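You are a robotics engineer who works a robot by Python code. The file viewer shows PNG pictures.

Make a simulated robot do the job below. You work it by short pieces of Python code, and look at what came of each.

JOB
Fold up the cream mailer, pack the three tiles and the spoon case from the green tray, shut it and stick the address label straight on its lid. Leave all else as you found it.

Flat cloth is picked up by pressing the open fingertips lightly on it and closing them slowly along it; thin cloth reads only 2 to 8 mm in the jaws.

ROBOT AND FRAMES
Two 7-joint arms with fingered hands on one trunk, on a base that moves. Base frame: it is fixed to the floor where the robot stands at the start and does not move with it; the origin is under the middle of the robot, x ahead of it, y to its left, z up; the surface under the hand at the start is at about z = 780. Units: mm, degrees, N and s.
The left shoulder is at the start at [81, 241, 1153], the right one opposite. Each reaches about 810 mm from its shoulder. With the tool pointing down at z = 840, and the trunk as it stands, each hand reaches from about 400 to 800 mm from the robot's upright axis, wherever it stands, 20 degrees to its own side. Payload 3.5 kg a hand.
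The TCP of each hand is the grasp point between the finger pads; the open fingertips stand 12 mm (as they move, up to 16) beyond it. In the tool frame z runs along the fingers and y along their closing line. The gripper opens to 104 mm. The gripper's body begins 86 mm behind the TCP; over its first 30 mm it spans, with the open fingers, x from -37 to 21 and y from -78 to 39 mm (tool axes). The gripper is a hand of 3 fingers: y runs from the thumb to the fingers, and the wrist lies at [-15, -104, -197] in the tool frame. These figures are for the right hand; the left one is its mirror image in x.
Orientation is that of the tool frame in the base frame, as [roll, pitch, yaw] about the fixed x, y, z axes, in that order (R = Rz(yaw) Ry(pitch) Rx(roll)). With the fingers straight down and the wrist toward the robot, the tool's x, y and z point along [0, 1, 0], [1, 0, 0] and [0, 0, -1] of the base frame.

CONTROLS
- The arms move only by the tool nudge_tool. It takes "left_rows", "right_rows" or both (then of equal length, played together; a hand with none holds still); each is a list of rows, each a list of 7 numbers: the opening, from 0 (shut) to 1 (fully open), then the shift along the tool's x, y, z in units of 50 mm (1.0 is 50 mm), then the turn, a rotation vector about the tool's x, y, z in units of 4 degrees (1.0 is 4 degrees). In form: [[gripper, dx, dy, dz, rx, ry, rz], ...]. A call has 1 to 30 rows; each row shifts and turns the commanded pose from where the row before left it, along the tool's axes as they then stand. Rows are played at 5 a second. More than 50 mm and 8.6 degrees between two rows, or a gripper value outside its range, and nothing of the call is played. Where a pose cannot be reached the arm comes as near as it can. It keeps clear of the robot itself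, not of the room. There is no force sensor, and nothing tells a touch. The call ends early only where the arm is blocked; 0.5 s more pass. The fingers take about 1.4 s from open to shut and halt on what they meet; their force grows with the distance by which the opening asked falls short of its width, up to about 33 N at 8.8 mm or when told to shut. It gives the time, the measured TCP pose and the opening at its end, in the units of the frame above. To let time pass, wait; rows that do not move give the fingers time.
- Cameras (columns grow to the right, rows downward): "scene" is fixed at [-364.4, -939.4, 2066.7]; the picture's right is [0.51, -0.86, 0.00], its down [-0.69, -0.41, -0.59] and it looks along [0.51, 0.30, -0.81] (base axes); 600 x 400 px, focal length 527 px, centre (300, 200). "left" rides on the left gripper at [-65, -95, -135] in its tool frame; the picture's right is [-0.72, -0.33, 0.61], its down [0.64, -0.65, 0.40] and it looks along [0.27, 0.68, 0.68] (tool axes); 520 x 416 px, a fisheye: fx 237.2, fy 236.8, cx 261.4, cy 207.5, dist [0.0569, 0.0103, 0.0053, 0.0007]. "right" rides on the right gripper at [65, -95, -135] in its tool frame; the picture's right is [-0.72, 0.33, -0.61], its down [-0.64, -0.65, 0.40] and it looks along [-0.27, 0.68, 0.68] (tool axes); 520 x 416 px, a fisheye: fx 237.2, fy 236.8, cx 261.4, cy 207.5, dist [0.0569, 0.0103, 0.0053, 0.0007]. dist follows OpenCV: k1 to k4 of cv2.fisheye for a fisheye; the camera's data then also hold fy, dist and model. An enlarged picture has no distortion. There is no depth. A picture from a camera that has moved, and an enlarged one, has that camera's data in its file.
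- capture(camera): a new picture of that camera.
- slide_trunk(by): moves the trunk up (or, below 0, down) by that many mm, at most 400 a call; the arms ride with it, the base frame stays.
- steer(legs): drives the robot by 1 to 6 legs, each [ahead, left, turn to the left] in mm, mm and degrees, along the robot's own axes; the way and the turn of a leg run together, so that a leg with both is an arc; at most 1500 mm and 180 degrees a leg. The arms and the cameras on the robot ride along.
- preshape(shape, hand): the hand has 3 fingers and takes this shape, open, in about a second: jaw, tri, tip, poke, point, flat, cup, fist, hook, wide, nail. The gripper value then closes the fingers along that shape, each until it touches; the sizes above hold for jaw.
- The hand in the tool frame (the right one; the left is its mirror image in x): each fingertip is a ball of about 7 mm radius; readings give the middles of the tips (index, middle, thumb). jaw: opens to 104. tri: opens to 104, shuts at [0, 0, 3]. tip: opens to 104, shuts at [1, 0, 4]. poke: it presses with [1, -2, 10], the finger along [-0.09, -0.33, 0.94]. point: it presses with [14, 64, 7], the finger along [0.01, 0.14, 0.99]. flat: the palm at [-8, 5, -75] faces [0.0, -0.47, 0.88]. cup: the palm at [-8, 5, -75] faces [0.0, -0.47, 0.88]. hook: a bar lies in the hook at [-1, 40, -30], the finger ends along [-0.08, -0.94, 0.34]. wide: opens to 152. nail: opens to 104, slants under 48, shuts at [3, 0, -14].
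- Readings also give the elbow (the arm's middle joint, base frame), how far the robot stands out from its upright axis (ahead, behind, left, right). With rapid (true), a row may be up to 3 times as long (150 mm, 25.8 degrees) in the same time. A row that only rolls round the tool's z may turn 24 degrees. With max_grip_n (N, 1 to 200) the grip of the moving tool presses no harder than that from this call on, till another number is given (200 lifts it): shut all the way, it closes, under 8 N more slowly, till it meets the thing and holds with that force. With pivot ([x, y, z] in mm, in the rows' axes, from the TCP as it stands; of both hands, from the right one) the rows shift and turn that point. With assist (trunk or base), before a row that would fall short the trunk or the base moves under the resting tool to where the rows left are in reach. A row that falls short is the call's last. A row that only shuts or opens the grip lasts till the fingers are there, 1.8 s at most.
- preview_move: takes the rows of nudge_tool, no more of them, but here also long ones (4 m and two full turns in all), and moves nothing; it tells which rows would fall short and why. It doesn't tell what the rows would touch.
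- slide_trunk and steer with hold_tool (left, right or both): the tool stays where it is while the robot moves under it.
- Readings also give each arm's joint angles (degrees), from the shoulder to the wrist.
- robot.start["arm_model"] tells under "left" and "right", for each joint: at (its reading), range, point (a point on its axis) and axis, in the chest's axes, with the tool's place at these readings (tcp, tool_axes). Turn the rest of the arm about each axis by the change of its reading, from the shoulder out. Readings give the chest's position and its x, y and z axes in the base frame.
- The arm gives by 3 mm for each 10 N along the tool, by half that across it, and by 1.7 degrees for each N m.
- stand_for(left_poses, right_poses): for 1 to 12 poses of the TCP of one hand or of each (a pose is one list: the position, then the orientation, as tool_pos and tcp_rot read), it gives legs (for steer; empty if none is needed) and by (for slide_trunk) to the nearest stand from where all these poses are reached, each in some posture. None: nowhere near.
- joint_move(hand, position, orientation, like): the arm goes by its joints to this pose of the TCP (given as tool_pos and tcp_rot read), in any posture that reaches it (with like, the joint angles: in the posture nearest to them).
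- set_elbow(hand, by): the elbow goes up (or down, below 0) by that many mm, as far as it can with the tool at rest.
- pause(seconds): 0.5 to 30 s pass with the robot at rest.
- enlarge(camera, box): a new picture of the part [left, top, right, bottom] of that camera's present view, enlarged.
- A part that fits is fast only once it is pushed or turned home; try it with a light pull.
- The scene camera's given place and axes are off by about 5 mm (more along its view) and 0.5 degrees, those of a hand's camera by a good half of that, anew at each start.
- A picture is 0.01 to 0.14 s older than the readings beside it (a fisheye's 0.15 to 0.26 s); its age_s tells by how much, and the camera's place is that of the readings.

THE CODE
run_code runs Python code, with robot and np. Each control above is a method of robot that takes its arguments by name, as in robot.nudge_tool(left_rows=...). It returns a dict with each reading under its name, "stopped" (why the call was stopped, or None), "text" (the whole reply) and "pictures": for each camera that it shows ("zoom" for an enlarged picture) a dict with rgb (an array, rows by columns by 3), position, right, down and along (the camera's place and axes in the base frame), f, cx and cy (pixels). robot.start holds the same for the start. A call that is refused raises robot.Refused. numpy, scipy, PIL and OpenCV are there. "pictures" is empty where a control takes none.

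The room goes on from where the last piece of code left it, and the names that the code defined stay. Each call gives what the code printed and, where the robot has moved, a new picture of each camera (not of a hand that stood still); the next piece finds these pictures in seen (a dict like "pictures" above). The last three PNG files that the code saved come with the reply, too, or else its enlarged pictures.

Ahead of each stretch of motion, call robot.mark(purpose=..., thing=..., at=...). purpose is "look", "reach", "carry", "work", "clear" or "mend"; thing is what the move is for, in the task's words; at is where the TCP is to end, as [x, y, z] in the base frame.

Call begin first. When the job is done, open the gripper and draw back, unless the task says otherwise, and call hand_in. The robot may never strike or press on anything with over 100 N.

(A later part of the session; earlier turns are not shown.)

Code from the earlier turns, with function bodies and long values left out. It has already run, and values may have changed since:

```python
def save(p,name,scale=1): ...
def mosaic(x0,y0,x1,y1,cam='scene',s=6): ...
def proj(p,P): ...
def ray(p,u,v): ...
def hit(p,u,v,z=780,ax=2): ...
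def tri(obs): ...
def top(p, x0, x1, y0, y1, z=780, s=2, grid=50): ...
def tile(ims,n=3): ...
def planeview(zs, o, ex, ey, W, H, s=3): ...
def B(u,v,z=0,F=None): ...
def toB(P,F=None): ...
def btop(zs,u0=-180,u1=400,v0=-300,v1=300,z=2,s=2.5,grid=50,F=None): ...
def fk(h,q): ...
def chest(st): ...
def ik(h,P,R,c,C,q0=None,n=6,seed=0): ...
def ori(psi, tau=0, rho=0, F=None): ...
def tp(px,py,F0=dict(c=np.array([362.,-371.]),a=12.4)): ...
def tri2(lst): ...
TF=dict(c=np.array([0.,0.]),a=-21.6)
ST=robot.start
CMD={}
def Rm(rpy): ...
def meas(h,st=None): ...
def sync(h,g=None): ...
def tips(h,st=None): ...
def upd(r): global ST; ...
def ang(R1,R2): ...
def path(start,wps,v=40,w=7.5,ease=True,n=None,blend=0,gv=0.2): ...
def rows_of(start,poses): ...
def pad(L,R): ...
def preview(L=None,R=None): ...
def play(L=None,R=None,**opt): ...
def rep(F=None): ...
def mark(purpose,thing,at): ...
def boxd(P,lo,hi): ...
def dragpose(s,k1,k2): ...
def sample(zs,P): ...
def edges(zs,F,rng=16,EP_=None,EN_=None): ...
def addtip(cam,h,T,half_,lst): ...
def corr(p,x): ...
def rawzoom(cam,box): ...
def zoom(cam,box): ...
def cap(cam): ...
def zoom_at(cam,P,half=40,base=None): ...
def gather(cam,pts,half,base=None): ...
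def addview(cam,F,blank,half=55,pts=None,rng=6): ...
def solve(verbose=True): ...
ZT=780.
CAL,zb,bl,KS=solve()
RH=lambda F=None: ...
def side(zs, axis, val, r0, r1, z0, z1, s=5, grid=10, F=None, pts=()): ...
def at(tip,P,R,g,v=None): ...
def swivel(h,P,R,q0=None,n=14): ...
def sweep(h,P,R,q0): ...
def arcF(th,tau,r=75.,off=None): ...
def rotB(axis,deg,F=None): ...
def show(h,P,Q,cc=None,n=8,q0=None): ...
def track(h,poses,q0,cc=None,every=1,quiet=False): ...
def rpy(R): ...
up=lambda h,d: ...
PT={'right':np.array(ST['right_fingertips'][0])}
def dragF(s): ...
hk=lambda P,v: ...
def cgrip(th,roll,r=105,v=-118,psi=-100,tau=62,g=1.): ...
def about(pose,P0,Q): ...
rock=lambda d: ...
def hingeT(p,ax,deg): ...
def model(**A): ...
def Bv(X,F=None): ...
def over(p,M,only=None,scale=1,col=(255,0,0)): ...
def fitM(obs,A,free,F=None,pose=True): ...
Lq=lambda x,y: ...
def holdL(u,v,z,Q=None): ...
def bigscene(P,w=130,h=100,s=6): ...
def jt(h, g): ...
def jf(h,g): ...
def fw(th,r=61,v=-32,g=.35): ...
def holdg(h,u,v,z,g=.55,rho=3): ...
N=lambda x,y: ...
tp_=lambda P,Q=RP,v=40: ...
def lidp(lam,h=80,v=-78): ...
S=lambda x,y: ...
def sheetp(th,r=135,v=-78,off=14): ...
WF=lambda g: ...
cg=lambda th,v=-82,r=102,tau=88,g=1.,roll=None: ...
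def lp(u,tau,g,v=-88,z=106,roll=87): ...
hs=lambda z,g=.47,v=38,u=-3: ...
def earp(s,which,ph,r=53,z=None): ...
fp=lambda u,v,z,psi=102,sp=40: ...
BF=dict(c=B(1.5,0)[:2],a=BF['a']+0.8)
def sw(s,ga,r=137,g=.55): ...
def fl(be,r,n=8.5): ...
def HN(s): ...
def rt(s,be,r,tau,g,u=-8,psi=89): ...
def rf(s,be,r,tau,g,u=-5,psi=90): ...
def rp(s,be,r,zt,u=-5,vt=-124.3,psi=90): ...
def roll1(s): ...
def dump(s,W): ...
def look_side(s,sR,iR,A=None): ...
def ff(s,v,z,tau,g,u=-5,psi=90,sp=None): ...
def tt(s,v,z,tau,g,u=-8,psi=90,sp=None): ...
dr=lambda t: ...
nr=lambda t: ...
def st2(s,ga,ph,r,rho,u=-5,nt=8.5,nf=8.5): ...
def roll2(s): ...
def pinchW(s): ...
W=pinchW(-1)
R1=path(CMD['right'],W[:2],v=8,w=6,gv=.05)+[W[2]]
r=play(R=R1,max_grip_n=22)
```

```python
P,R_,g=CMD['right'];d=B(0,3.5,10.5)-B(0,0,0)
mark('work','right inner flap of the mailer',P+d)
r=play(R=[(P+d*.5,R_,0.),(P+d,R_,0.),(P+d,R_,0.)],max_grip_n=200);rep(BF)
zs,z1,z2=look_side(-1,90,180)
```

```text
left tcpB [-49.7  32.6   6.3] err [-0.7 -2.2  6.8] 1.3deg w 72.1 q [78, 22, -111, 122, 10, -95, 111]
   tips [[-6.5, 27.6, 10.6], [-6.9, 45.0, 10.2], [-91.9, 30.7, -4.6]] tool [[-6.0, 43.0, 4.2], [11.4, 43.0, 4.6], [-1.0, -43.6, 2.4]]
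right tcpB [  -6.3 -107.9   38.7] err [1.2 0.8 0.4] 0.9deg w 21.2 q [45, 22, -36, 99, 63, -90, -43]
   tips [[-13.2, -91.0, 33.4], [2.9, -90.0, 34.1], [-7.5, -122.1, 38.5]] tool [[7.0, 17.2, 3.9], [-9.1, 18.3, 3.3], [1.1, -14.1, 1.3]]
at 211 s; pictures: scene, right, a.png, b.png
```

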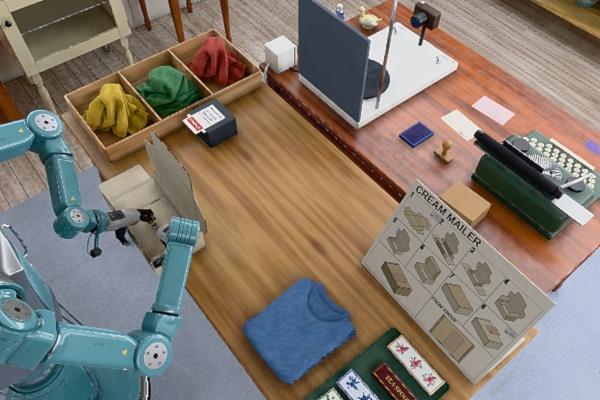

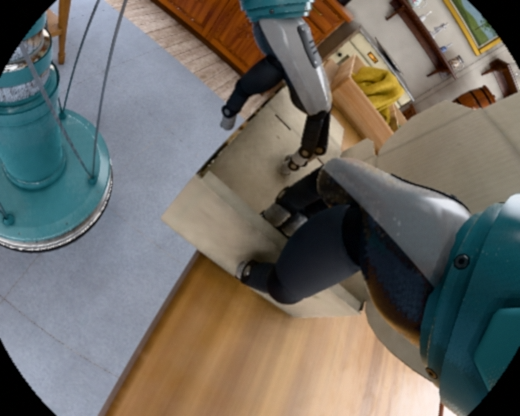

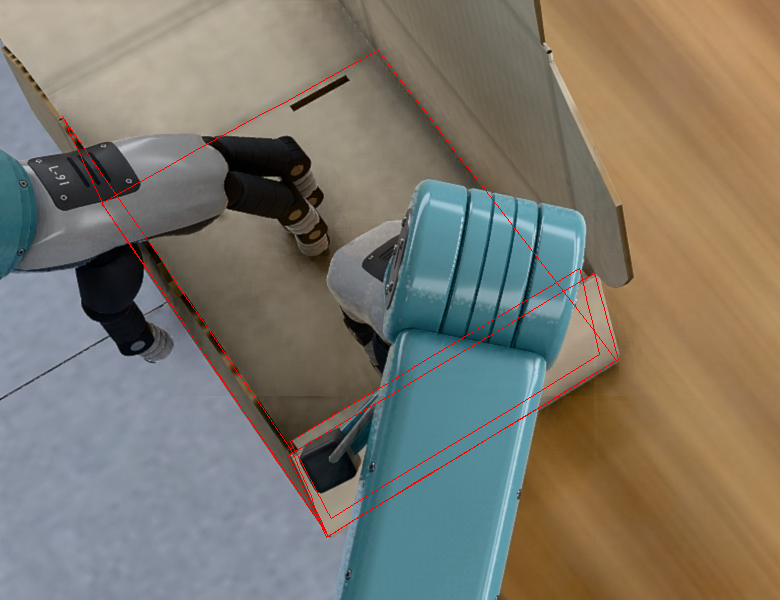

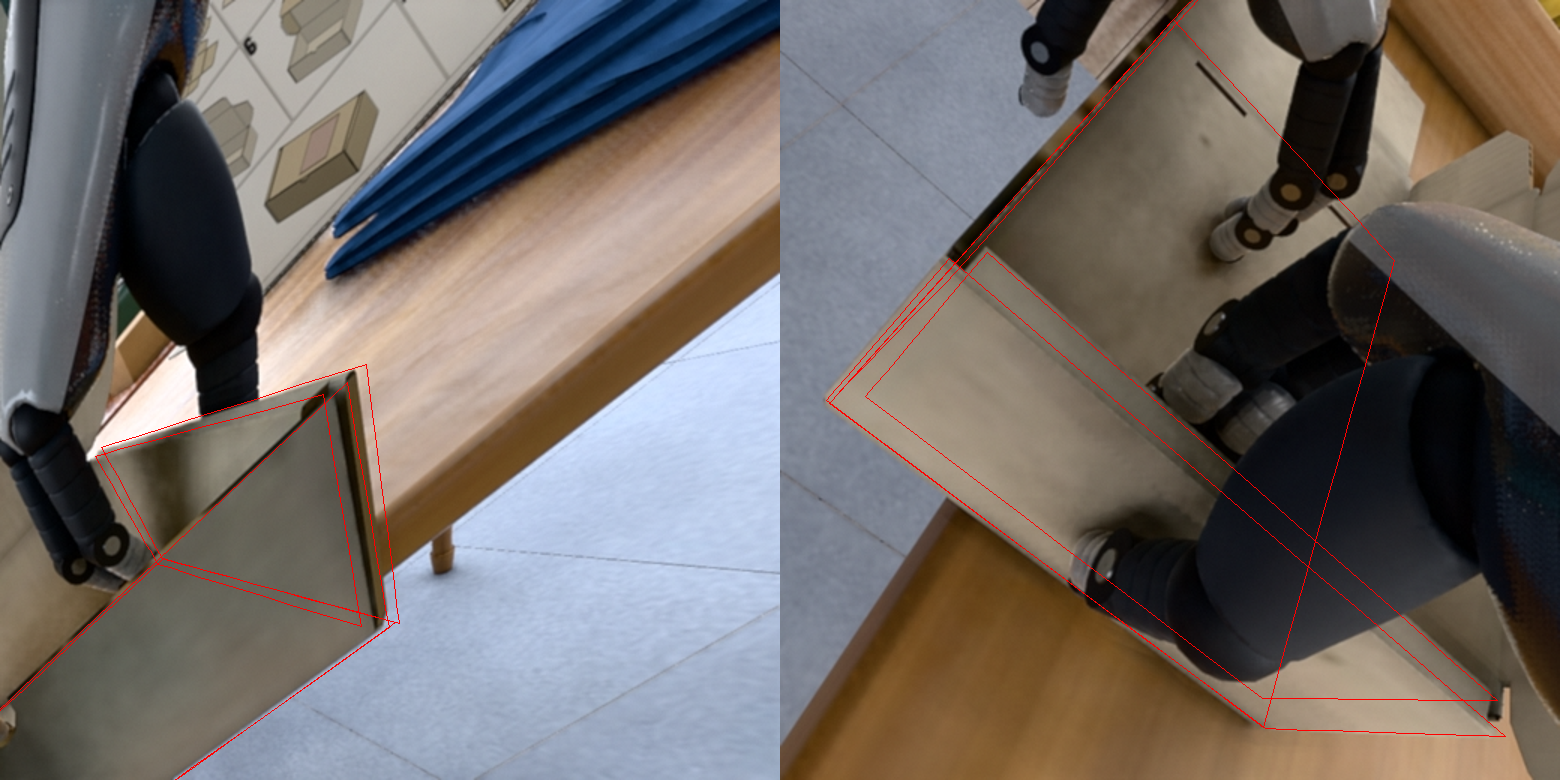

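```python
print(ST['text'][:2500])
za=zoom_at('left',B(-74,-110,70),25);zb=zoom_at('left',B(40,-100,30),35);zc=zoom_at('right',B(-74,-110,76),25);zd=zoom_at('right',B(72,-110,76),25)
save(tile([za,zb,zc,zd],2),'a.png',1.5)
```

```text
t: 210.7
left_tool_pos: [118.8, -128.7, 786.3]
left_tcp_rot: [168.7, -0.1, 69.1]
left_width: 72.1
left_shape: wide
left_fingertips: [[-6.0, 43.0, 4.2], [11.4, 43.0, 4.6], [-1.0, -43.6, 2.4]]
left_joint angles: [77.5, 21.8, -111.3, 122.4, 10.4, -95.3, 111.0]
left_elbow: [141.8, 157.8, 1031.5]
right_tool_pos: [105.8, -275.2, 818.7]
right_tcp_rot: [-175.6, 0.6, 157.5]
right_width: 21.2
right_shape: jaw
right_fingertips: [[7.0, 17.2, 3.9], [-9.1, 18.3, 3.3], [1.1, -14.1, 1.3]]
right_joint angles: [45.0, 22.2, -36.3, 99.2, 63.1, -89.9, -42.8]
right_elbow: [-171.1, -434.2, 933.2]
right joints allow a turn about the tool's z of: [130.0, -150.0]
trunk travel left (down, up): [-249.0, 505.0]
robot x, y, heading: [-292.4, -22.5, -20.9]
stands out: [527.0, 240.0, 392.0, 412.0]
chest position: [-238.0, -45.7, 1155.3]
chest axes: [[0.9196, -0.3536, -0.171], [0.3588, 0.9334, -0.0001], [0.1596, -0.0613, 0.9853]]
at 211 s; pictures: a.png
```

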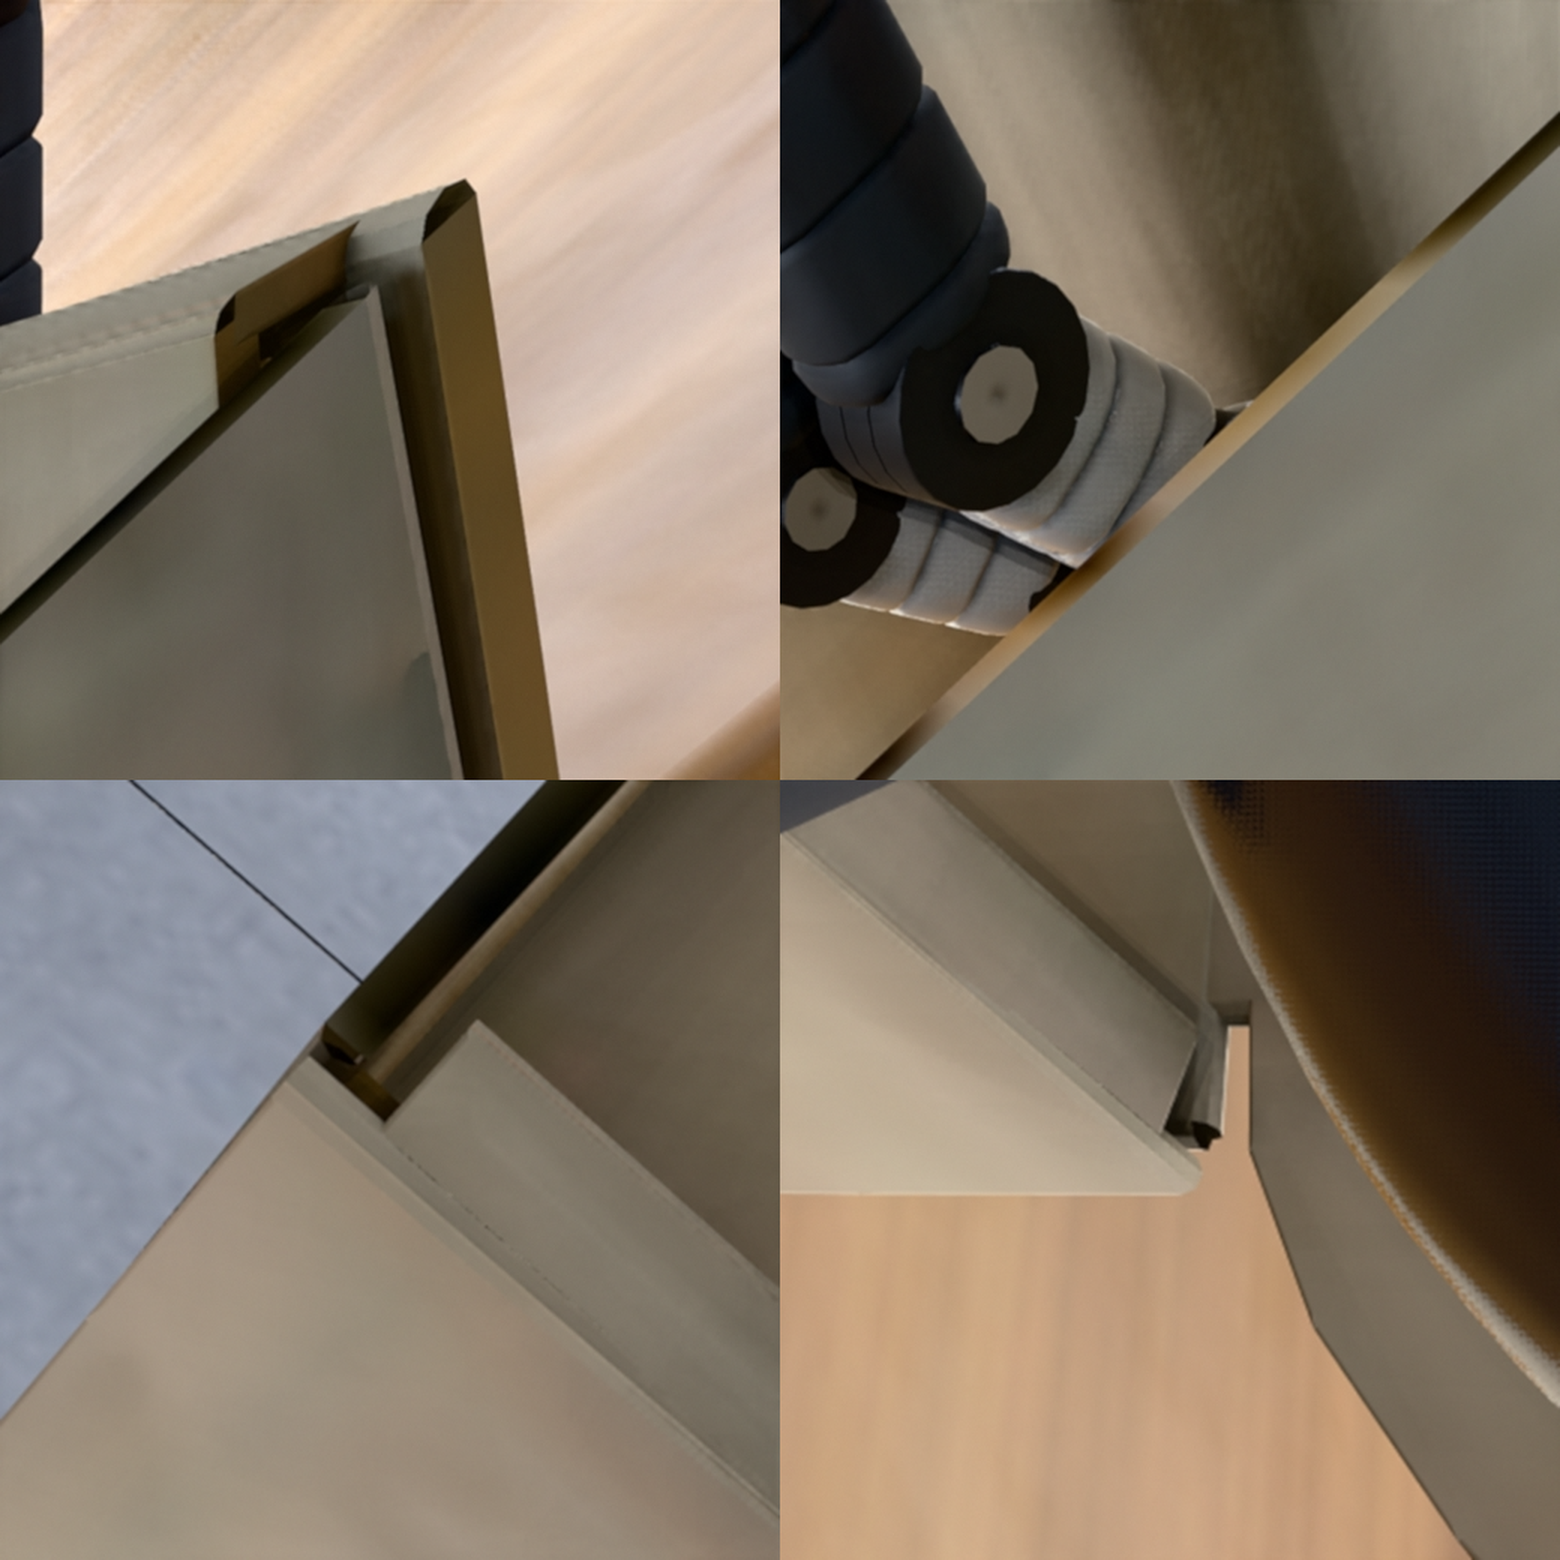

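```python
X1,e1=tri([(za,222/1.5,318/1.5),(zc,477/1.5,240/1.5)]);X2,e2=tri([(za,470/1.5,184/1.5),(zc,290/1.5,292/1.5)])
print(toB(X1).round(1),e1,toB(X2).round(1),e2)
def hitB(p,uv,ax,val,F=None):
    o=toB(p['position'],F);d=toB(p['position']+ray(p,*uv),F)-o
    return o+d*(val-o[ax])/d[ax]
for uv in ((477,240),(385,343),(290,292)): print(hitB(zc,np.array(uv)/1.5,2,79.5).round(1))
for uv in ((216,335),(218,408),(262,365),(232,296),(357,224),(470,184),(423,247),(557,779),(503,779),(375,288)): print(uv,hitB(za,np.array(uv)/1.5,0,-74 if uv[0]<370 else -78).round(1))
ze=zoom_at('left',B(72,-108,45),30);zf=zoom_at('right',B(-40,110,3),25)
M=model(front=91,back=87,lid=2,efR=89,ebR=89,sR=90,iR=180)
save(tile([ze,over(ze,M,only=['iR']),over(zf,M,only=['floor'])],3),'a.png',1.2)
```

```text
[ -76.1 -104.2   80.3] [0.1, 0.1] [ -80.4 -111.7   78.6] [0.2, 0.2]
[ -76.  -103.3   79.5]
[ -76.1 -111.    79.5]
[ -80.3 -112.3   79.5]
(216, 335) [ -74.  -105.5   78.9]
(218, 408) [ -74.  -104.9   76. ]
(262, 365) [ -74.  -107.2   76. ]
(232, 296) [ -74.  -106.5   79.8]
(357, 224) [ -74.  -112.4   78. ]
(470, 184) [ -78.  -114.    77.3]
(423, 247) [ -78.  -111.7   76.6]
(557, 779) [ -78.  -113.9   47.5]
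(503, 779) [ -78.  -111.3   49.9]
(375, 288) [ -78.  -109.4   76.8]
at 211 s; pictures: a.png
```

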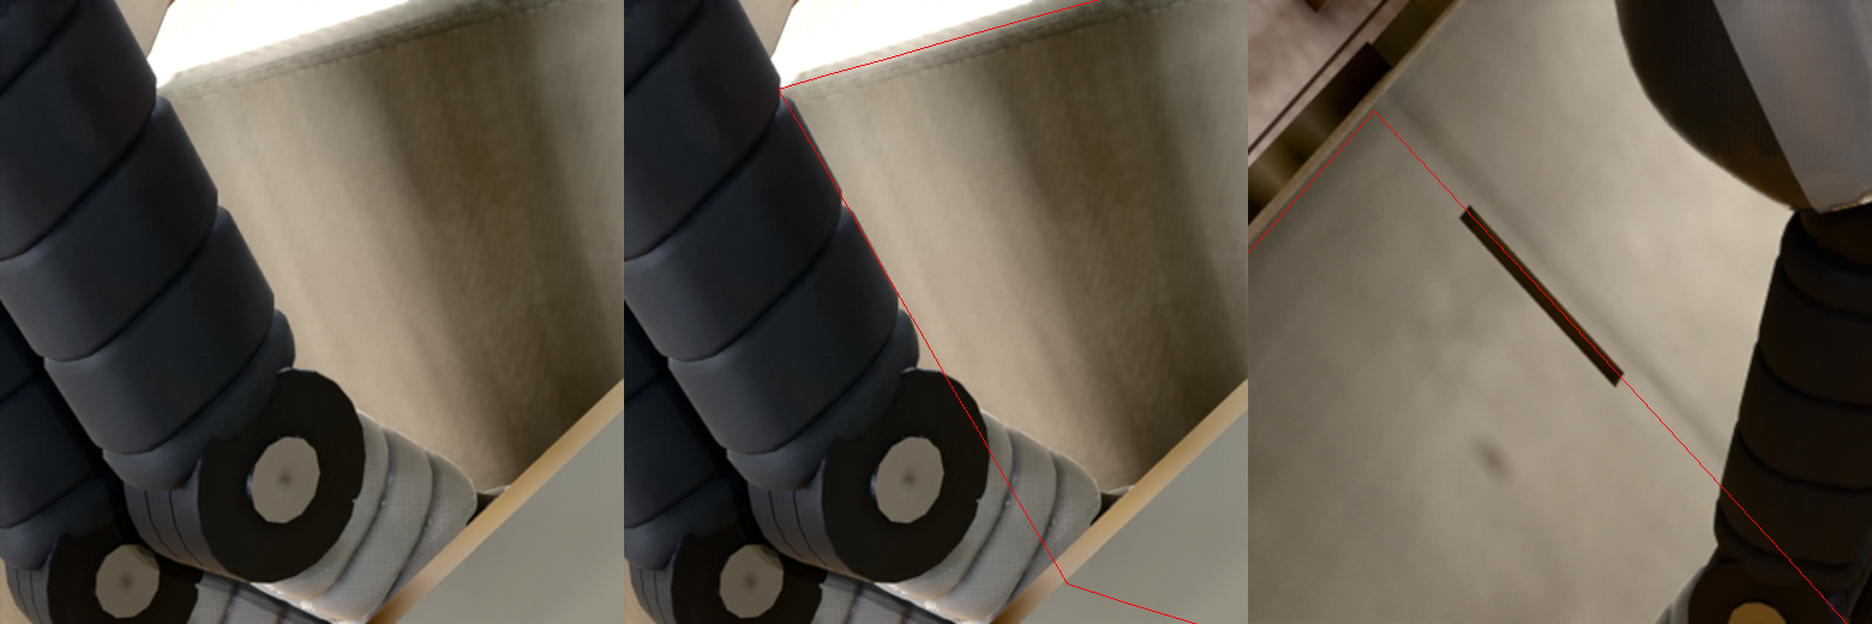

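```python
BF=dict(c=B(-2,3.3,0)[:2],a=BF['a'])
W=[tt(-1,-126,38,4,.24,u=-5),tt(-1,-126.5,26,4,.28,u=-5),tt(-1,-126,17,4,.28,u=-5)]
W2=[tt(-1,-125.5,17,3,.2,u=-5),tt(-1,-125.5,16.5,0,.13,u=-5)]
e=tt(-1,-125.5,16,-2,.115,u=-5);W2+=[(e[0],e[1],0.)]
dump(-1,W+W2)
mark('work','right inner flap of the mailer',e[0])
R1=[W[0]]+path(W[0],W[1:],v=8,ease=False)+[W[2]]+W2+[W2[-1]]
r=play(R=R1);rep(BF)
zs,z1,z2=look_side(-1,90,180)
```

```text
th [  -5. -126.   38.] f [ -2. -86.  35.] 0.24 tau 4
th [  -5. -126.   26.] f [ -2. -82.  22.] 0.28 tau 4
th [  -5. -126.   17.] f [ -3. -82.  13.] 0.28 tau 4
th [  -5. -126.   17.] f [ -2. -90.  14.] 0.2 tau 3
th [  -5. -126.   16.] f [ -3. -97.  16.] 0.13 tau 0
th [  -5. -120.   16.] f [  -2. -104.   16.] 0.0 tau -2
left tcpB [-49.2  29.6   5.3] err [-2.2 -1.9  5.8] 1.3deg w 72.2 q [77, 22, -111, 122, 10, -96, 111]
   tips [[-6.0, 24.6, 9.6], [-6.4, 42.0, 9.2], [-91.4, 27.6, -5.6]] tool [[-6.0, 43.0, 4.2], [11.4, 43.0, 4.6], [-1.0, -43.6, 2.4]]
right tcpB [  -4.7 -111.7   18.8] err [ 0.3  0.  -0.9] 0.5deg w 12.4 q [40, 24, -33, 97, 67, -84, -49]
   tips [[-10.8, -103.1, 15.8], [6.1, -102.7, 14.9], [-4.7, -131.4, 15.3]] tool [[6.2, 8.4, 3.3], [-10.7, 8.9, 4.3], [-0.1, -19.8, 2.8]]
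at 214 s; pictures: scene, right, a.png, b.png
```

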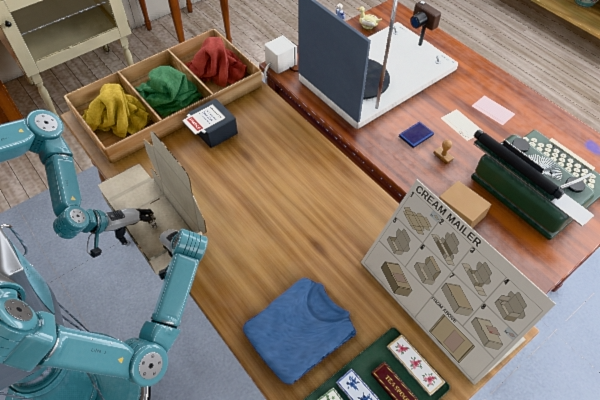

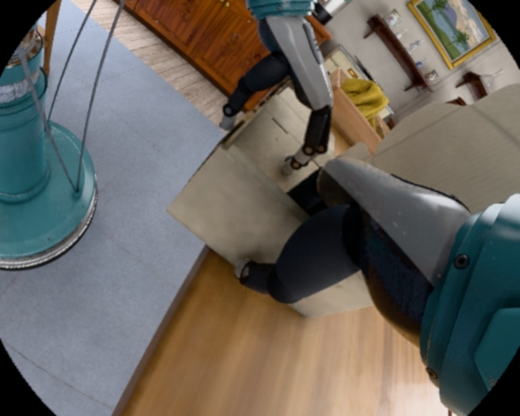

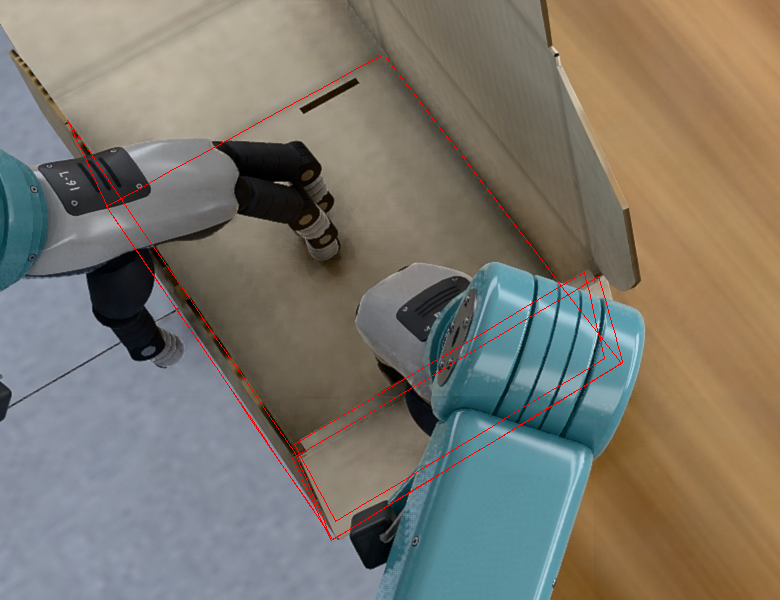

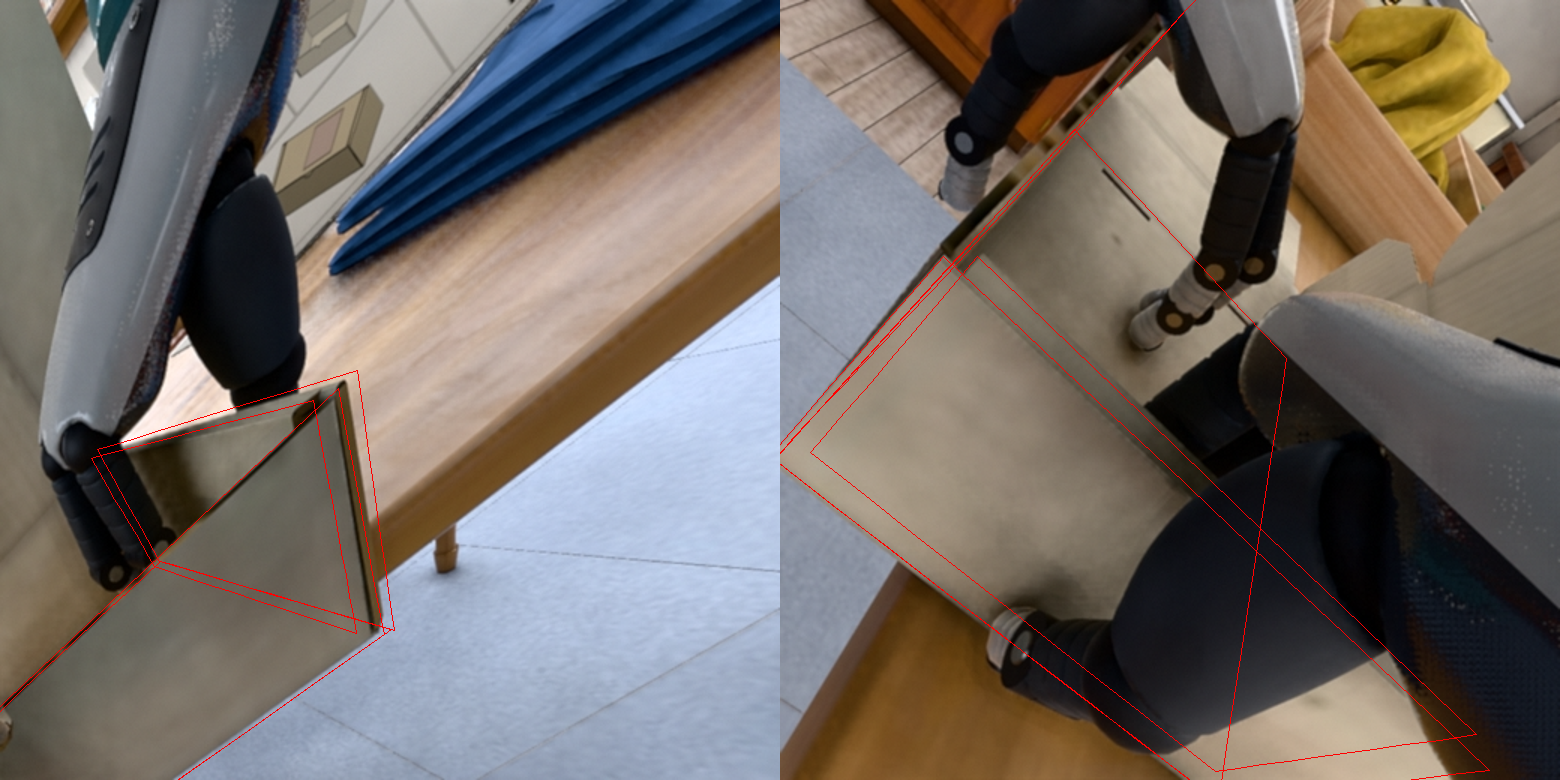

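```python
za=zoom_at('left',B(-74,-110,70),25);zc=zoom_at('right',B(-74,-110,76),25);zd=zoom_at('right',B(-10,-122,30),40);zf=zoom_at('right',B(-40,110,3),25)
M=model(front=91,back=87,lid=2,efR=89,ebR=89,sR=90,iR=180)
save(tile([over(z,M,only=['sR','iR','floor']) for z in (za,zc,zd,zf)],2),'a.png',1.5)
```

```text
at 214 s; pictures: a.png
```

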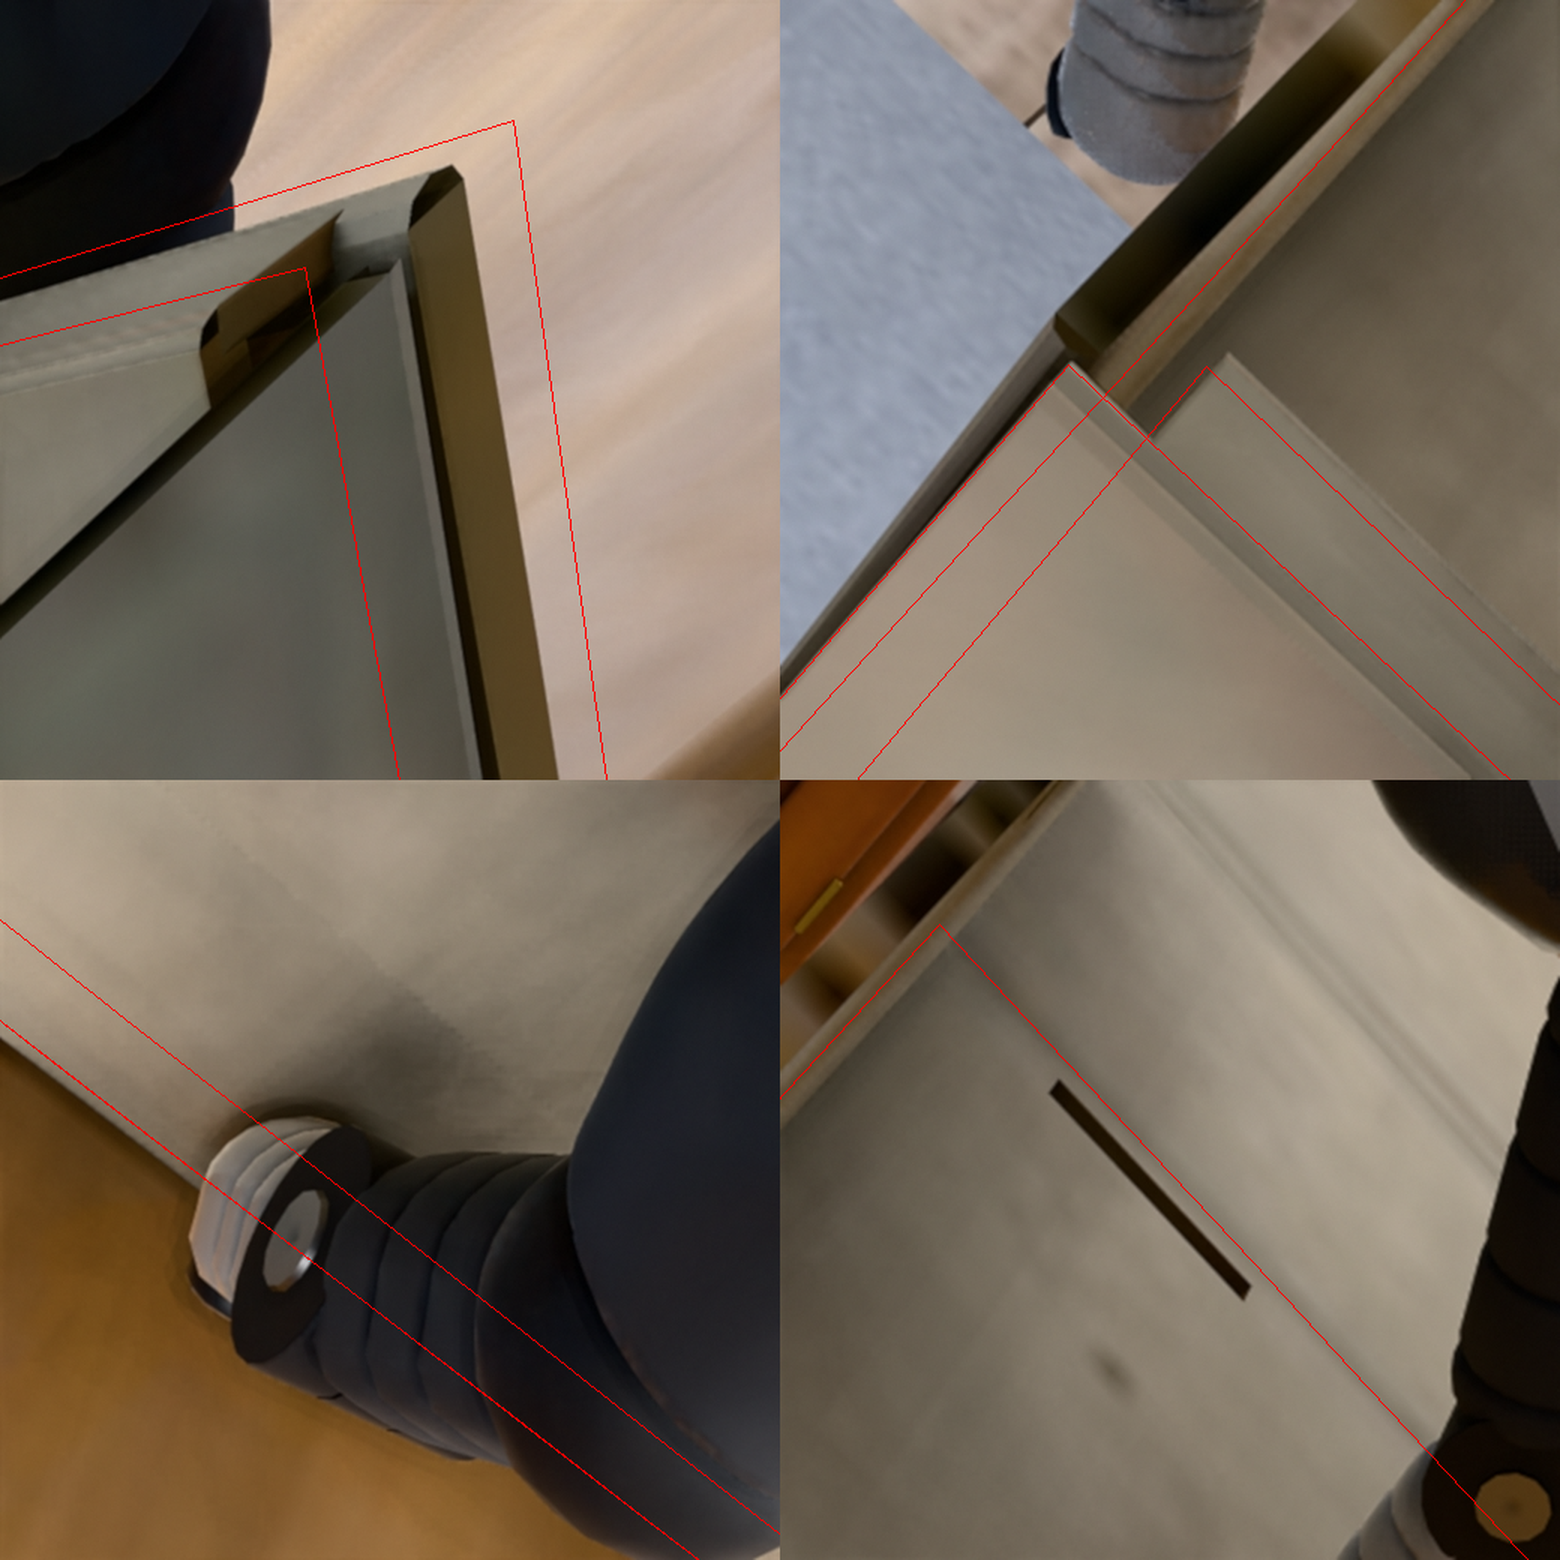

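```python
P,R_,g=CMD['right']
mark('clear','right side wall of the mailer',P+[0,0,25])
r=play(R=[(P,R_,.2),(P+[0,0,3],R_,.34),(P+[0,0,12],R_,.45),(P+[0,0,25],R_,.5)]);rep(BF)
zs,z1,z2=look_side(-1,90,180)
```

```text
left tcpB [-49.3  29.    5.3] err [-2.3 -2.5  5.8] 1.3deg w 72.2 q [78, 22, -111, 123, 10, -96, 111]
   tips [[-6.1, 24.0, 9.6], [-6.5, 41.4, 9.2], [-91.5, 27.1, -5.6]] tool [[-6.0, 43.0, 4.2], [11.4, 43.0, 4.6], [-1.0, -43.6, 2.4]]
right tcpB [  -4.5 -110.6   44. ] err [ 0.5  1.1 -0.7] 0.6deg w 49.1 q [42, 23, -32, 100, 68, -88, -46]
   tips [[-10.5, -77.7, 40.8], [7.6, -77.5, 41.1], [-4.7, -143.7, 40.4]] tool [[6.3, 32.7, 4.2], [-11.8, 33.1, 4.1], [0.0, -33.2, 2.5]]
at 216 s; pictures: scene, right, a.png, b.png
```

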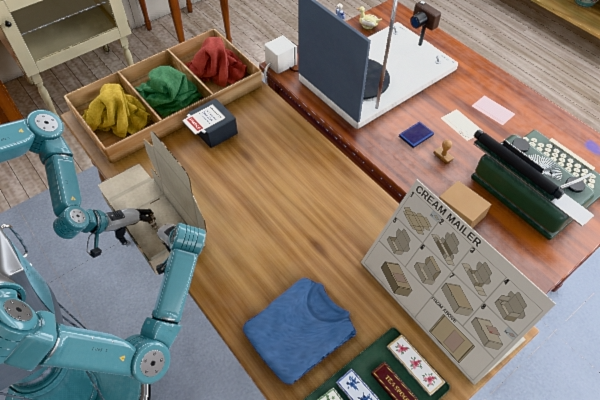

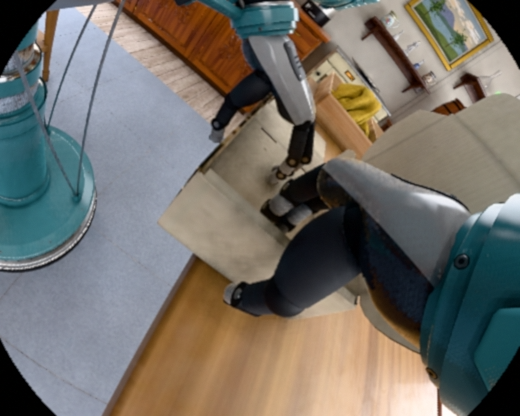

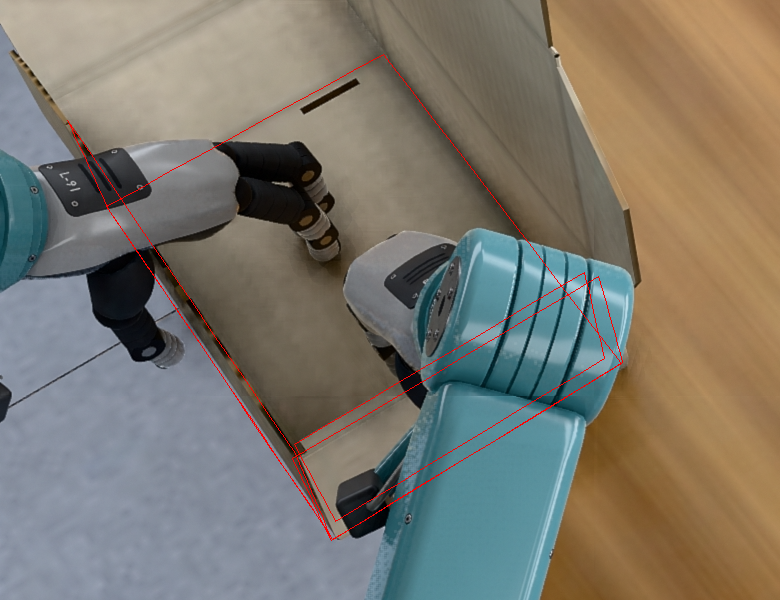

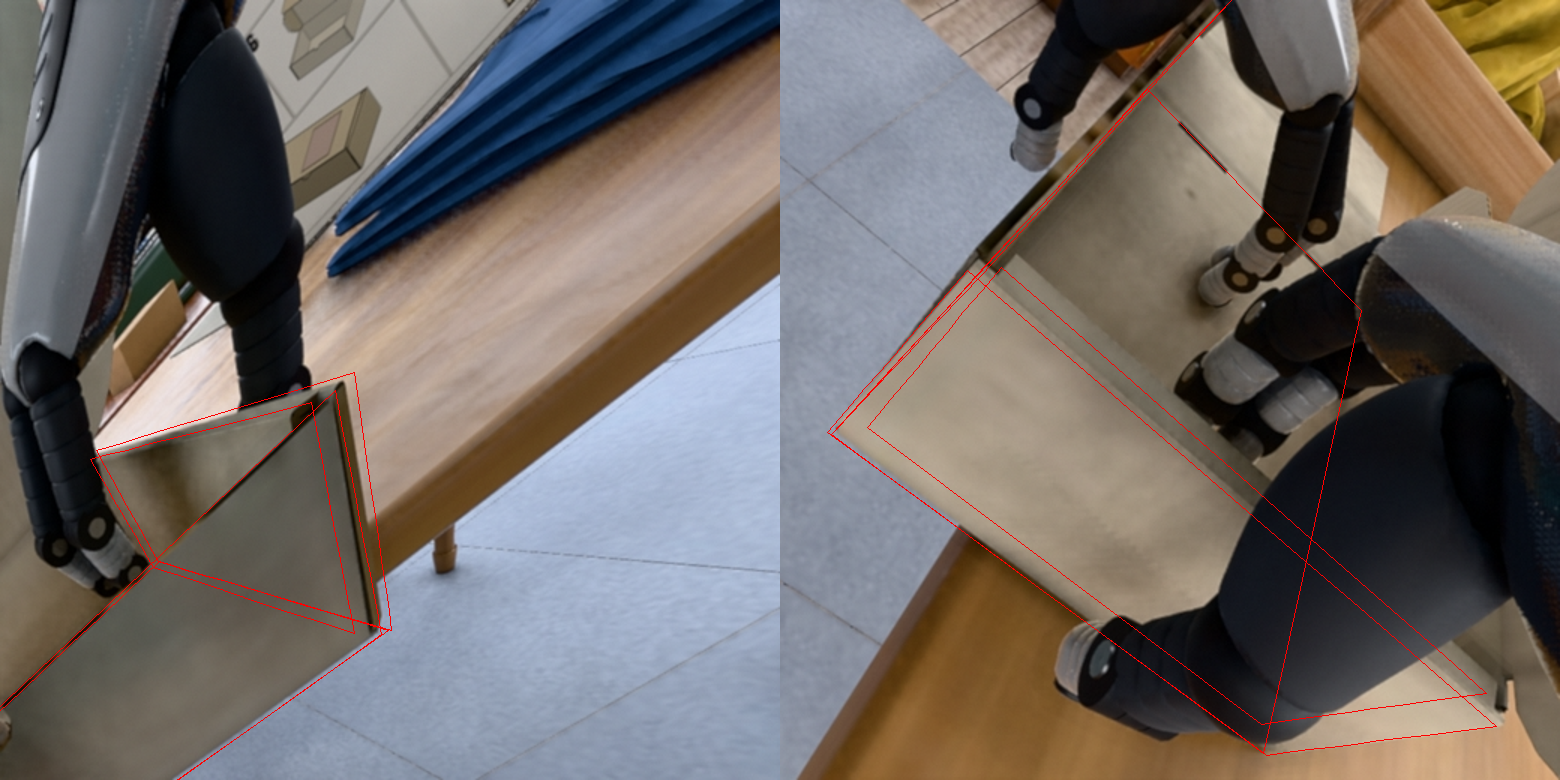

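```python
sc=cap('scene')
zg=corr(mosaic(290,315,470,400,s=6),CAL[0])
save(zg,'a.png',1.5)
zt=corr(mosaic(55,20,275,170,s=4),CAL[0])
save(zt,'b.png',1.5)
print(zg['rgb'].shape,zt['rgb'].shape)
```

```text
(510, 1080, 3) (600, 880, 3)
at 216 s; pictures: a.png, b.png
```

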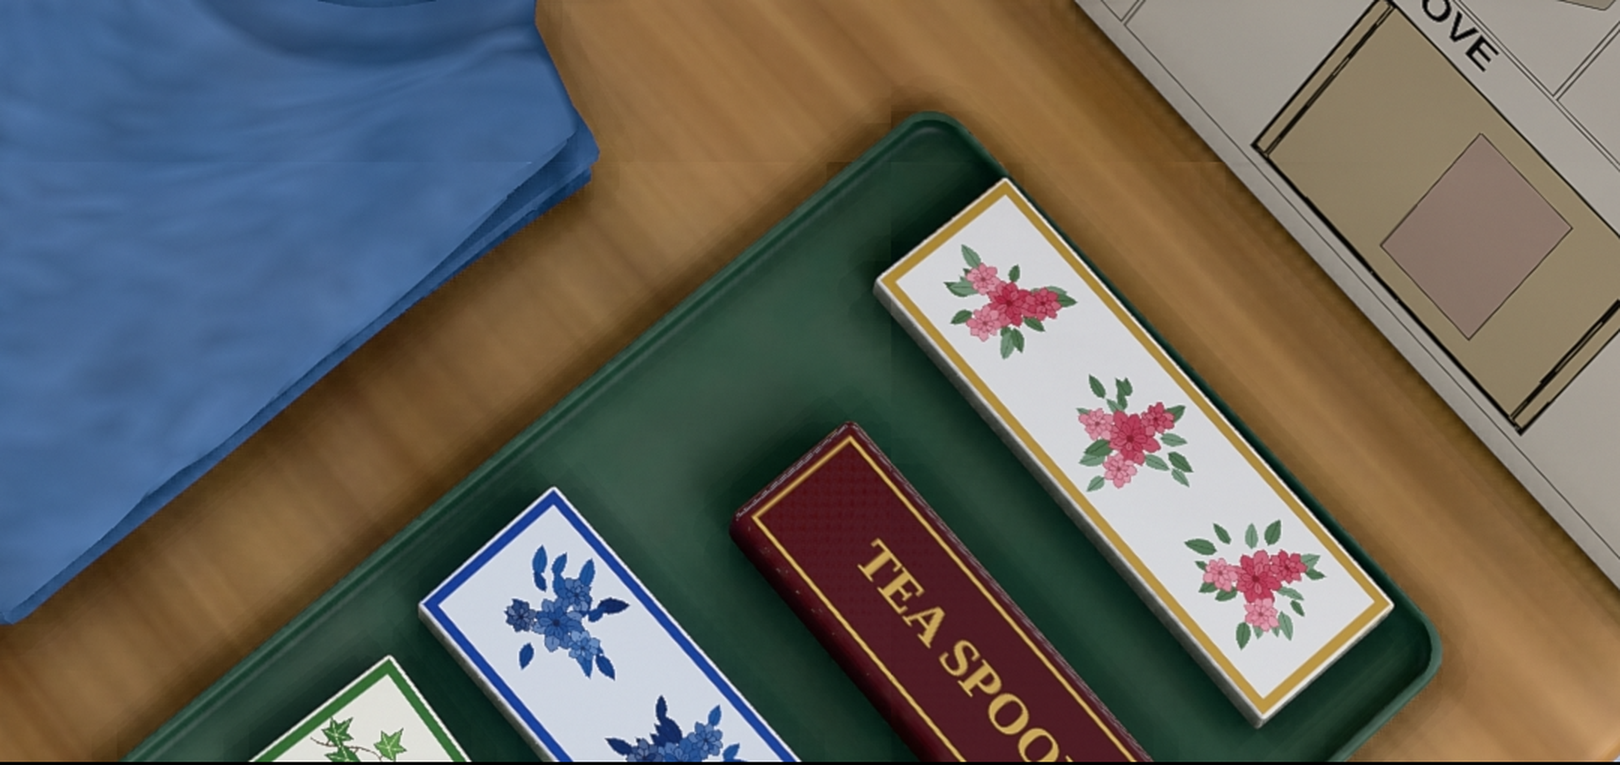

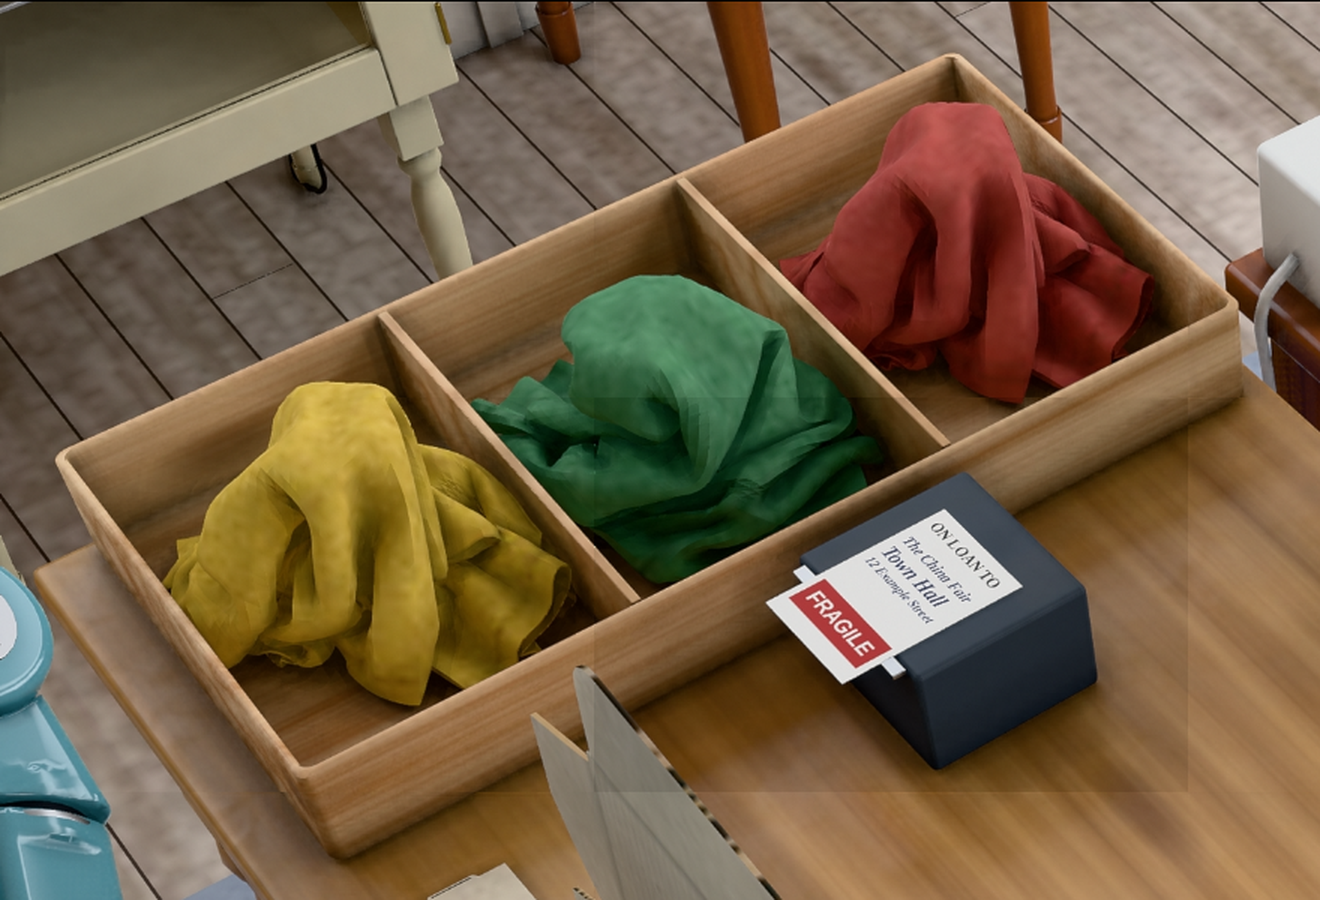

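```python
T=lambda p,x,y,z:toB(hit(p,x/1.5,y/1.5,ZT+z),TF).round(0)
print('tray bottom',T(zt,338,857,0),T(zt,1243,398,0),'top',[T(zt,302,772,z) for z in (80,90,100)])
print('rose',[T(zg,x,y,14) for x,y in ((877,280),(1005,178),(1393,604),(1258,720))])
print('case',[T(zg,x,y,28) for x,y in ((735,515),(852,423),(1150,760),(960,762))])
print('blue',[T(zg,x,y,14) for x,y in ((420,605),(554,488),(800,760),(563,762))])
print('green',[T(zg,x,y,14) for x,y in ((252,760),(389,656),(468,760))])
print('gtray',[T(zg,x,y,12) for x,y in ((930,105),(1450,655),(125,755))],'shirt',T(zg,598,155,10),T(zg,5,622,10))
print('box',toB(B(0,0,0),TF),'robot',toB(np.r_[-292.4,-22.5,0],TF))
c,C=chest(ST);print(toB(c,TF))
```

```text
tray bottom [213. 224.   0.] [804. 219.   0.] top [array([212., 212.,  80.]), array([210., 202.,  90.]), array([209., 192., 100.])]
rose [array([ 485., -764.,   14.]), array([ 534., -765.,   14.]), array([ 532., -914.,   14.]), array([ 482., -913.,   14.])]
case [array([ 405., -790.,   28.]), array([ 447., -792.,   28.]), array([ 447., -904.,   28.]), array([ 408., -874.,   28.])]
blue [array([ 327., -754.,   14.]), array([ 376., -752.,   14.]), array([ 379., -846.,   14.]), array([ 330., -808.,   14.])]
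green [array([ 266., -757.,   14.]), array([ 312., -759.,   14.]), array([ 311., -792.,   14.])]
gtray [array([ 534., -736.,   12.]), array([ 535., -933.,   12.]), array([ 241., -735.,   12.])] shirt [ 450. -688.   10.] [ 238. -688.   10.]
box [ 205.18331096 -105.77159732    0.        ] robot [-263.58384204 -128.55959014 -780.        ]
[-204.27566327 -129.49229088  374.5       ]
at 216 s; pictures: none, as the robot has not moved
```

```python
print([k for k in ST.keys()])
qL=ST['left_joint angles'];qR=ST['right_joint angles']
upL=(CMD['left'][0]+[0,0,105],CMD['left'][1],1.)
e0=earp(1,'b',-10)
W=[upL,at(PT['left'],B(-10,120,130),ori(-45,-22),1.),at(PT['left'],B(70,215,70),ori(-88,-29),1.),e0]+[earp(1,'b',p) for p in (30,60,90,134)]+[earp(1,'f',p) for p in (0,45,90,134)]+[sw(1,t) for t in (-8,22,58,86)]
X=path(CMD['left'],W,v=40,w=8)
q,e=track('left',X,qL,every=4)
```

```text
['stopped', 'text', 't', 'left_tool_pos', 'left_tcp_rot', 'left_width', 'left_shape', 'left_fingertips', 'left_joint angles', 'left_elbow', 'right_tool_pos', 'right_tcp_rot', 'right_width', 'right_shape', 'right_fingertips', 'right_joint angles', 'right_elbow', "right joints allow a turn about the tool's z of", 'trunk travel left (down, up)', 'robot x, y, heading', 'stands out', 'chest position', 'chest axes', 'pictures']
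0 [79, 23, -110, 124, 14, -95, 110] 0.0 [ 78. 206. 259.]
4 [90, 40, -105, 141, 18, -86, 97] 0.0 [ 56. 285. 320.]
8 [101, 76, -120, 135, 15, -21, 63] 0.0 [-91. 398. 359.]
12 [106, 55, -138, 80, 13, 48, 57] 0.0 [  1. 349. 370.]
16 [76, 22, -133, 11, 21, 87, 56] 10.9 [ 68. 207. 238.]
20 [86, 49, -125, 87, 29, 29, 37] 0.0 [ 16. 326. 305.]
24 [51, 81, -101, 120, 76, 21, -25] 0.0 [-145.  405.  312.]
28 [92, 55, -134, 88, 20, 41, 39] 0.0 [ -2. 347. 326.]
32 [90, 51, -133, 84, 20, 47, 38] 0.0 [ 12. 333. 317.]
36 [75, 73, -119, 102, 50, 37, 10] 0.0 [-95. 394. 311.]
40 [107, 63, -131, 97, 12, 50, 55] 0.0 [-34. 373. 372.]
43 [110, 53, -128, 98, 14, 46, 60] 0.0 [ 11. 340. 389.]
at 216 s; pictures: none, as the robot has not moved
```

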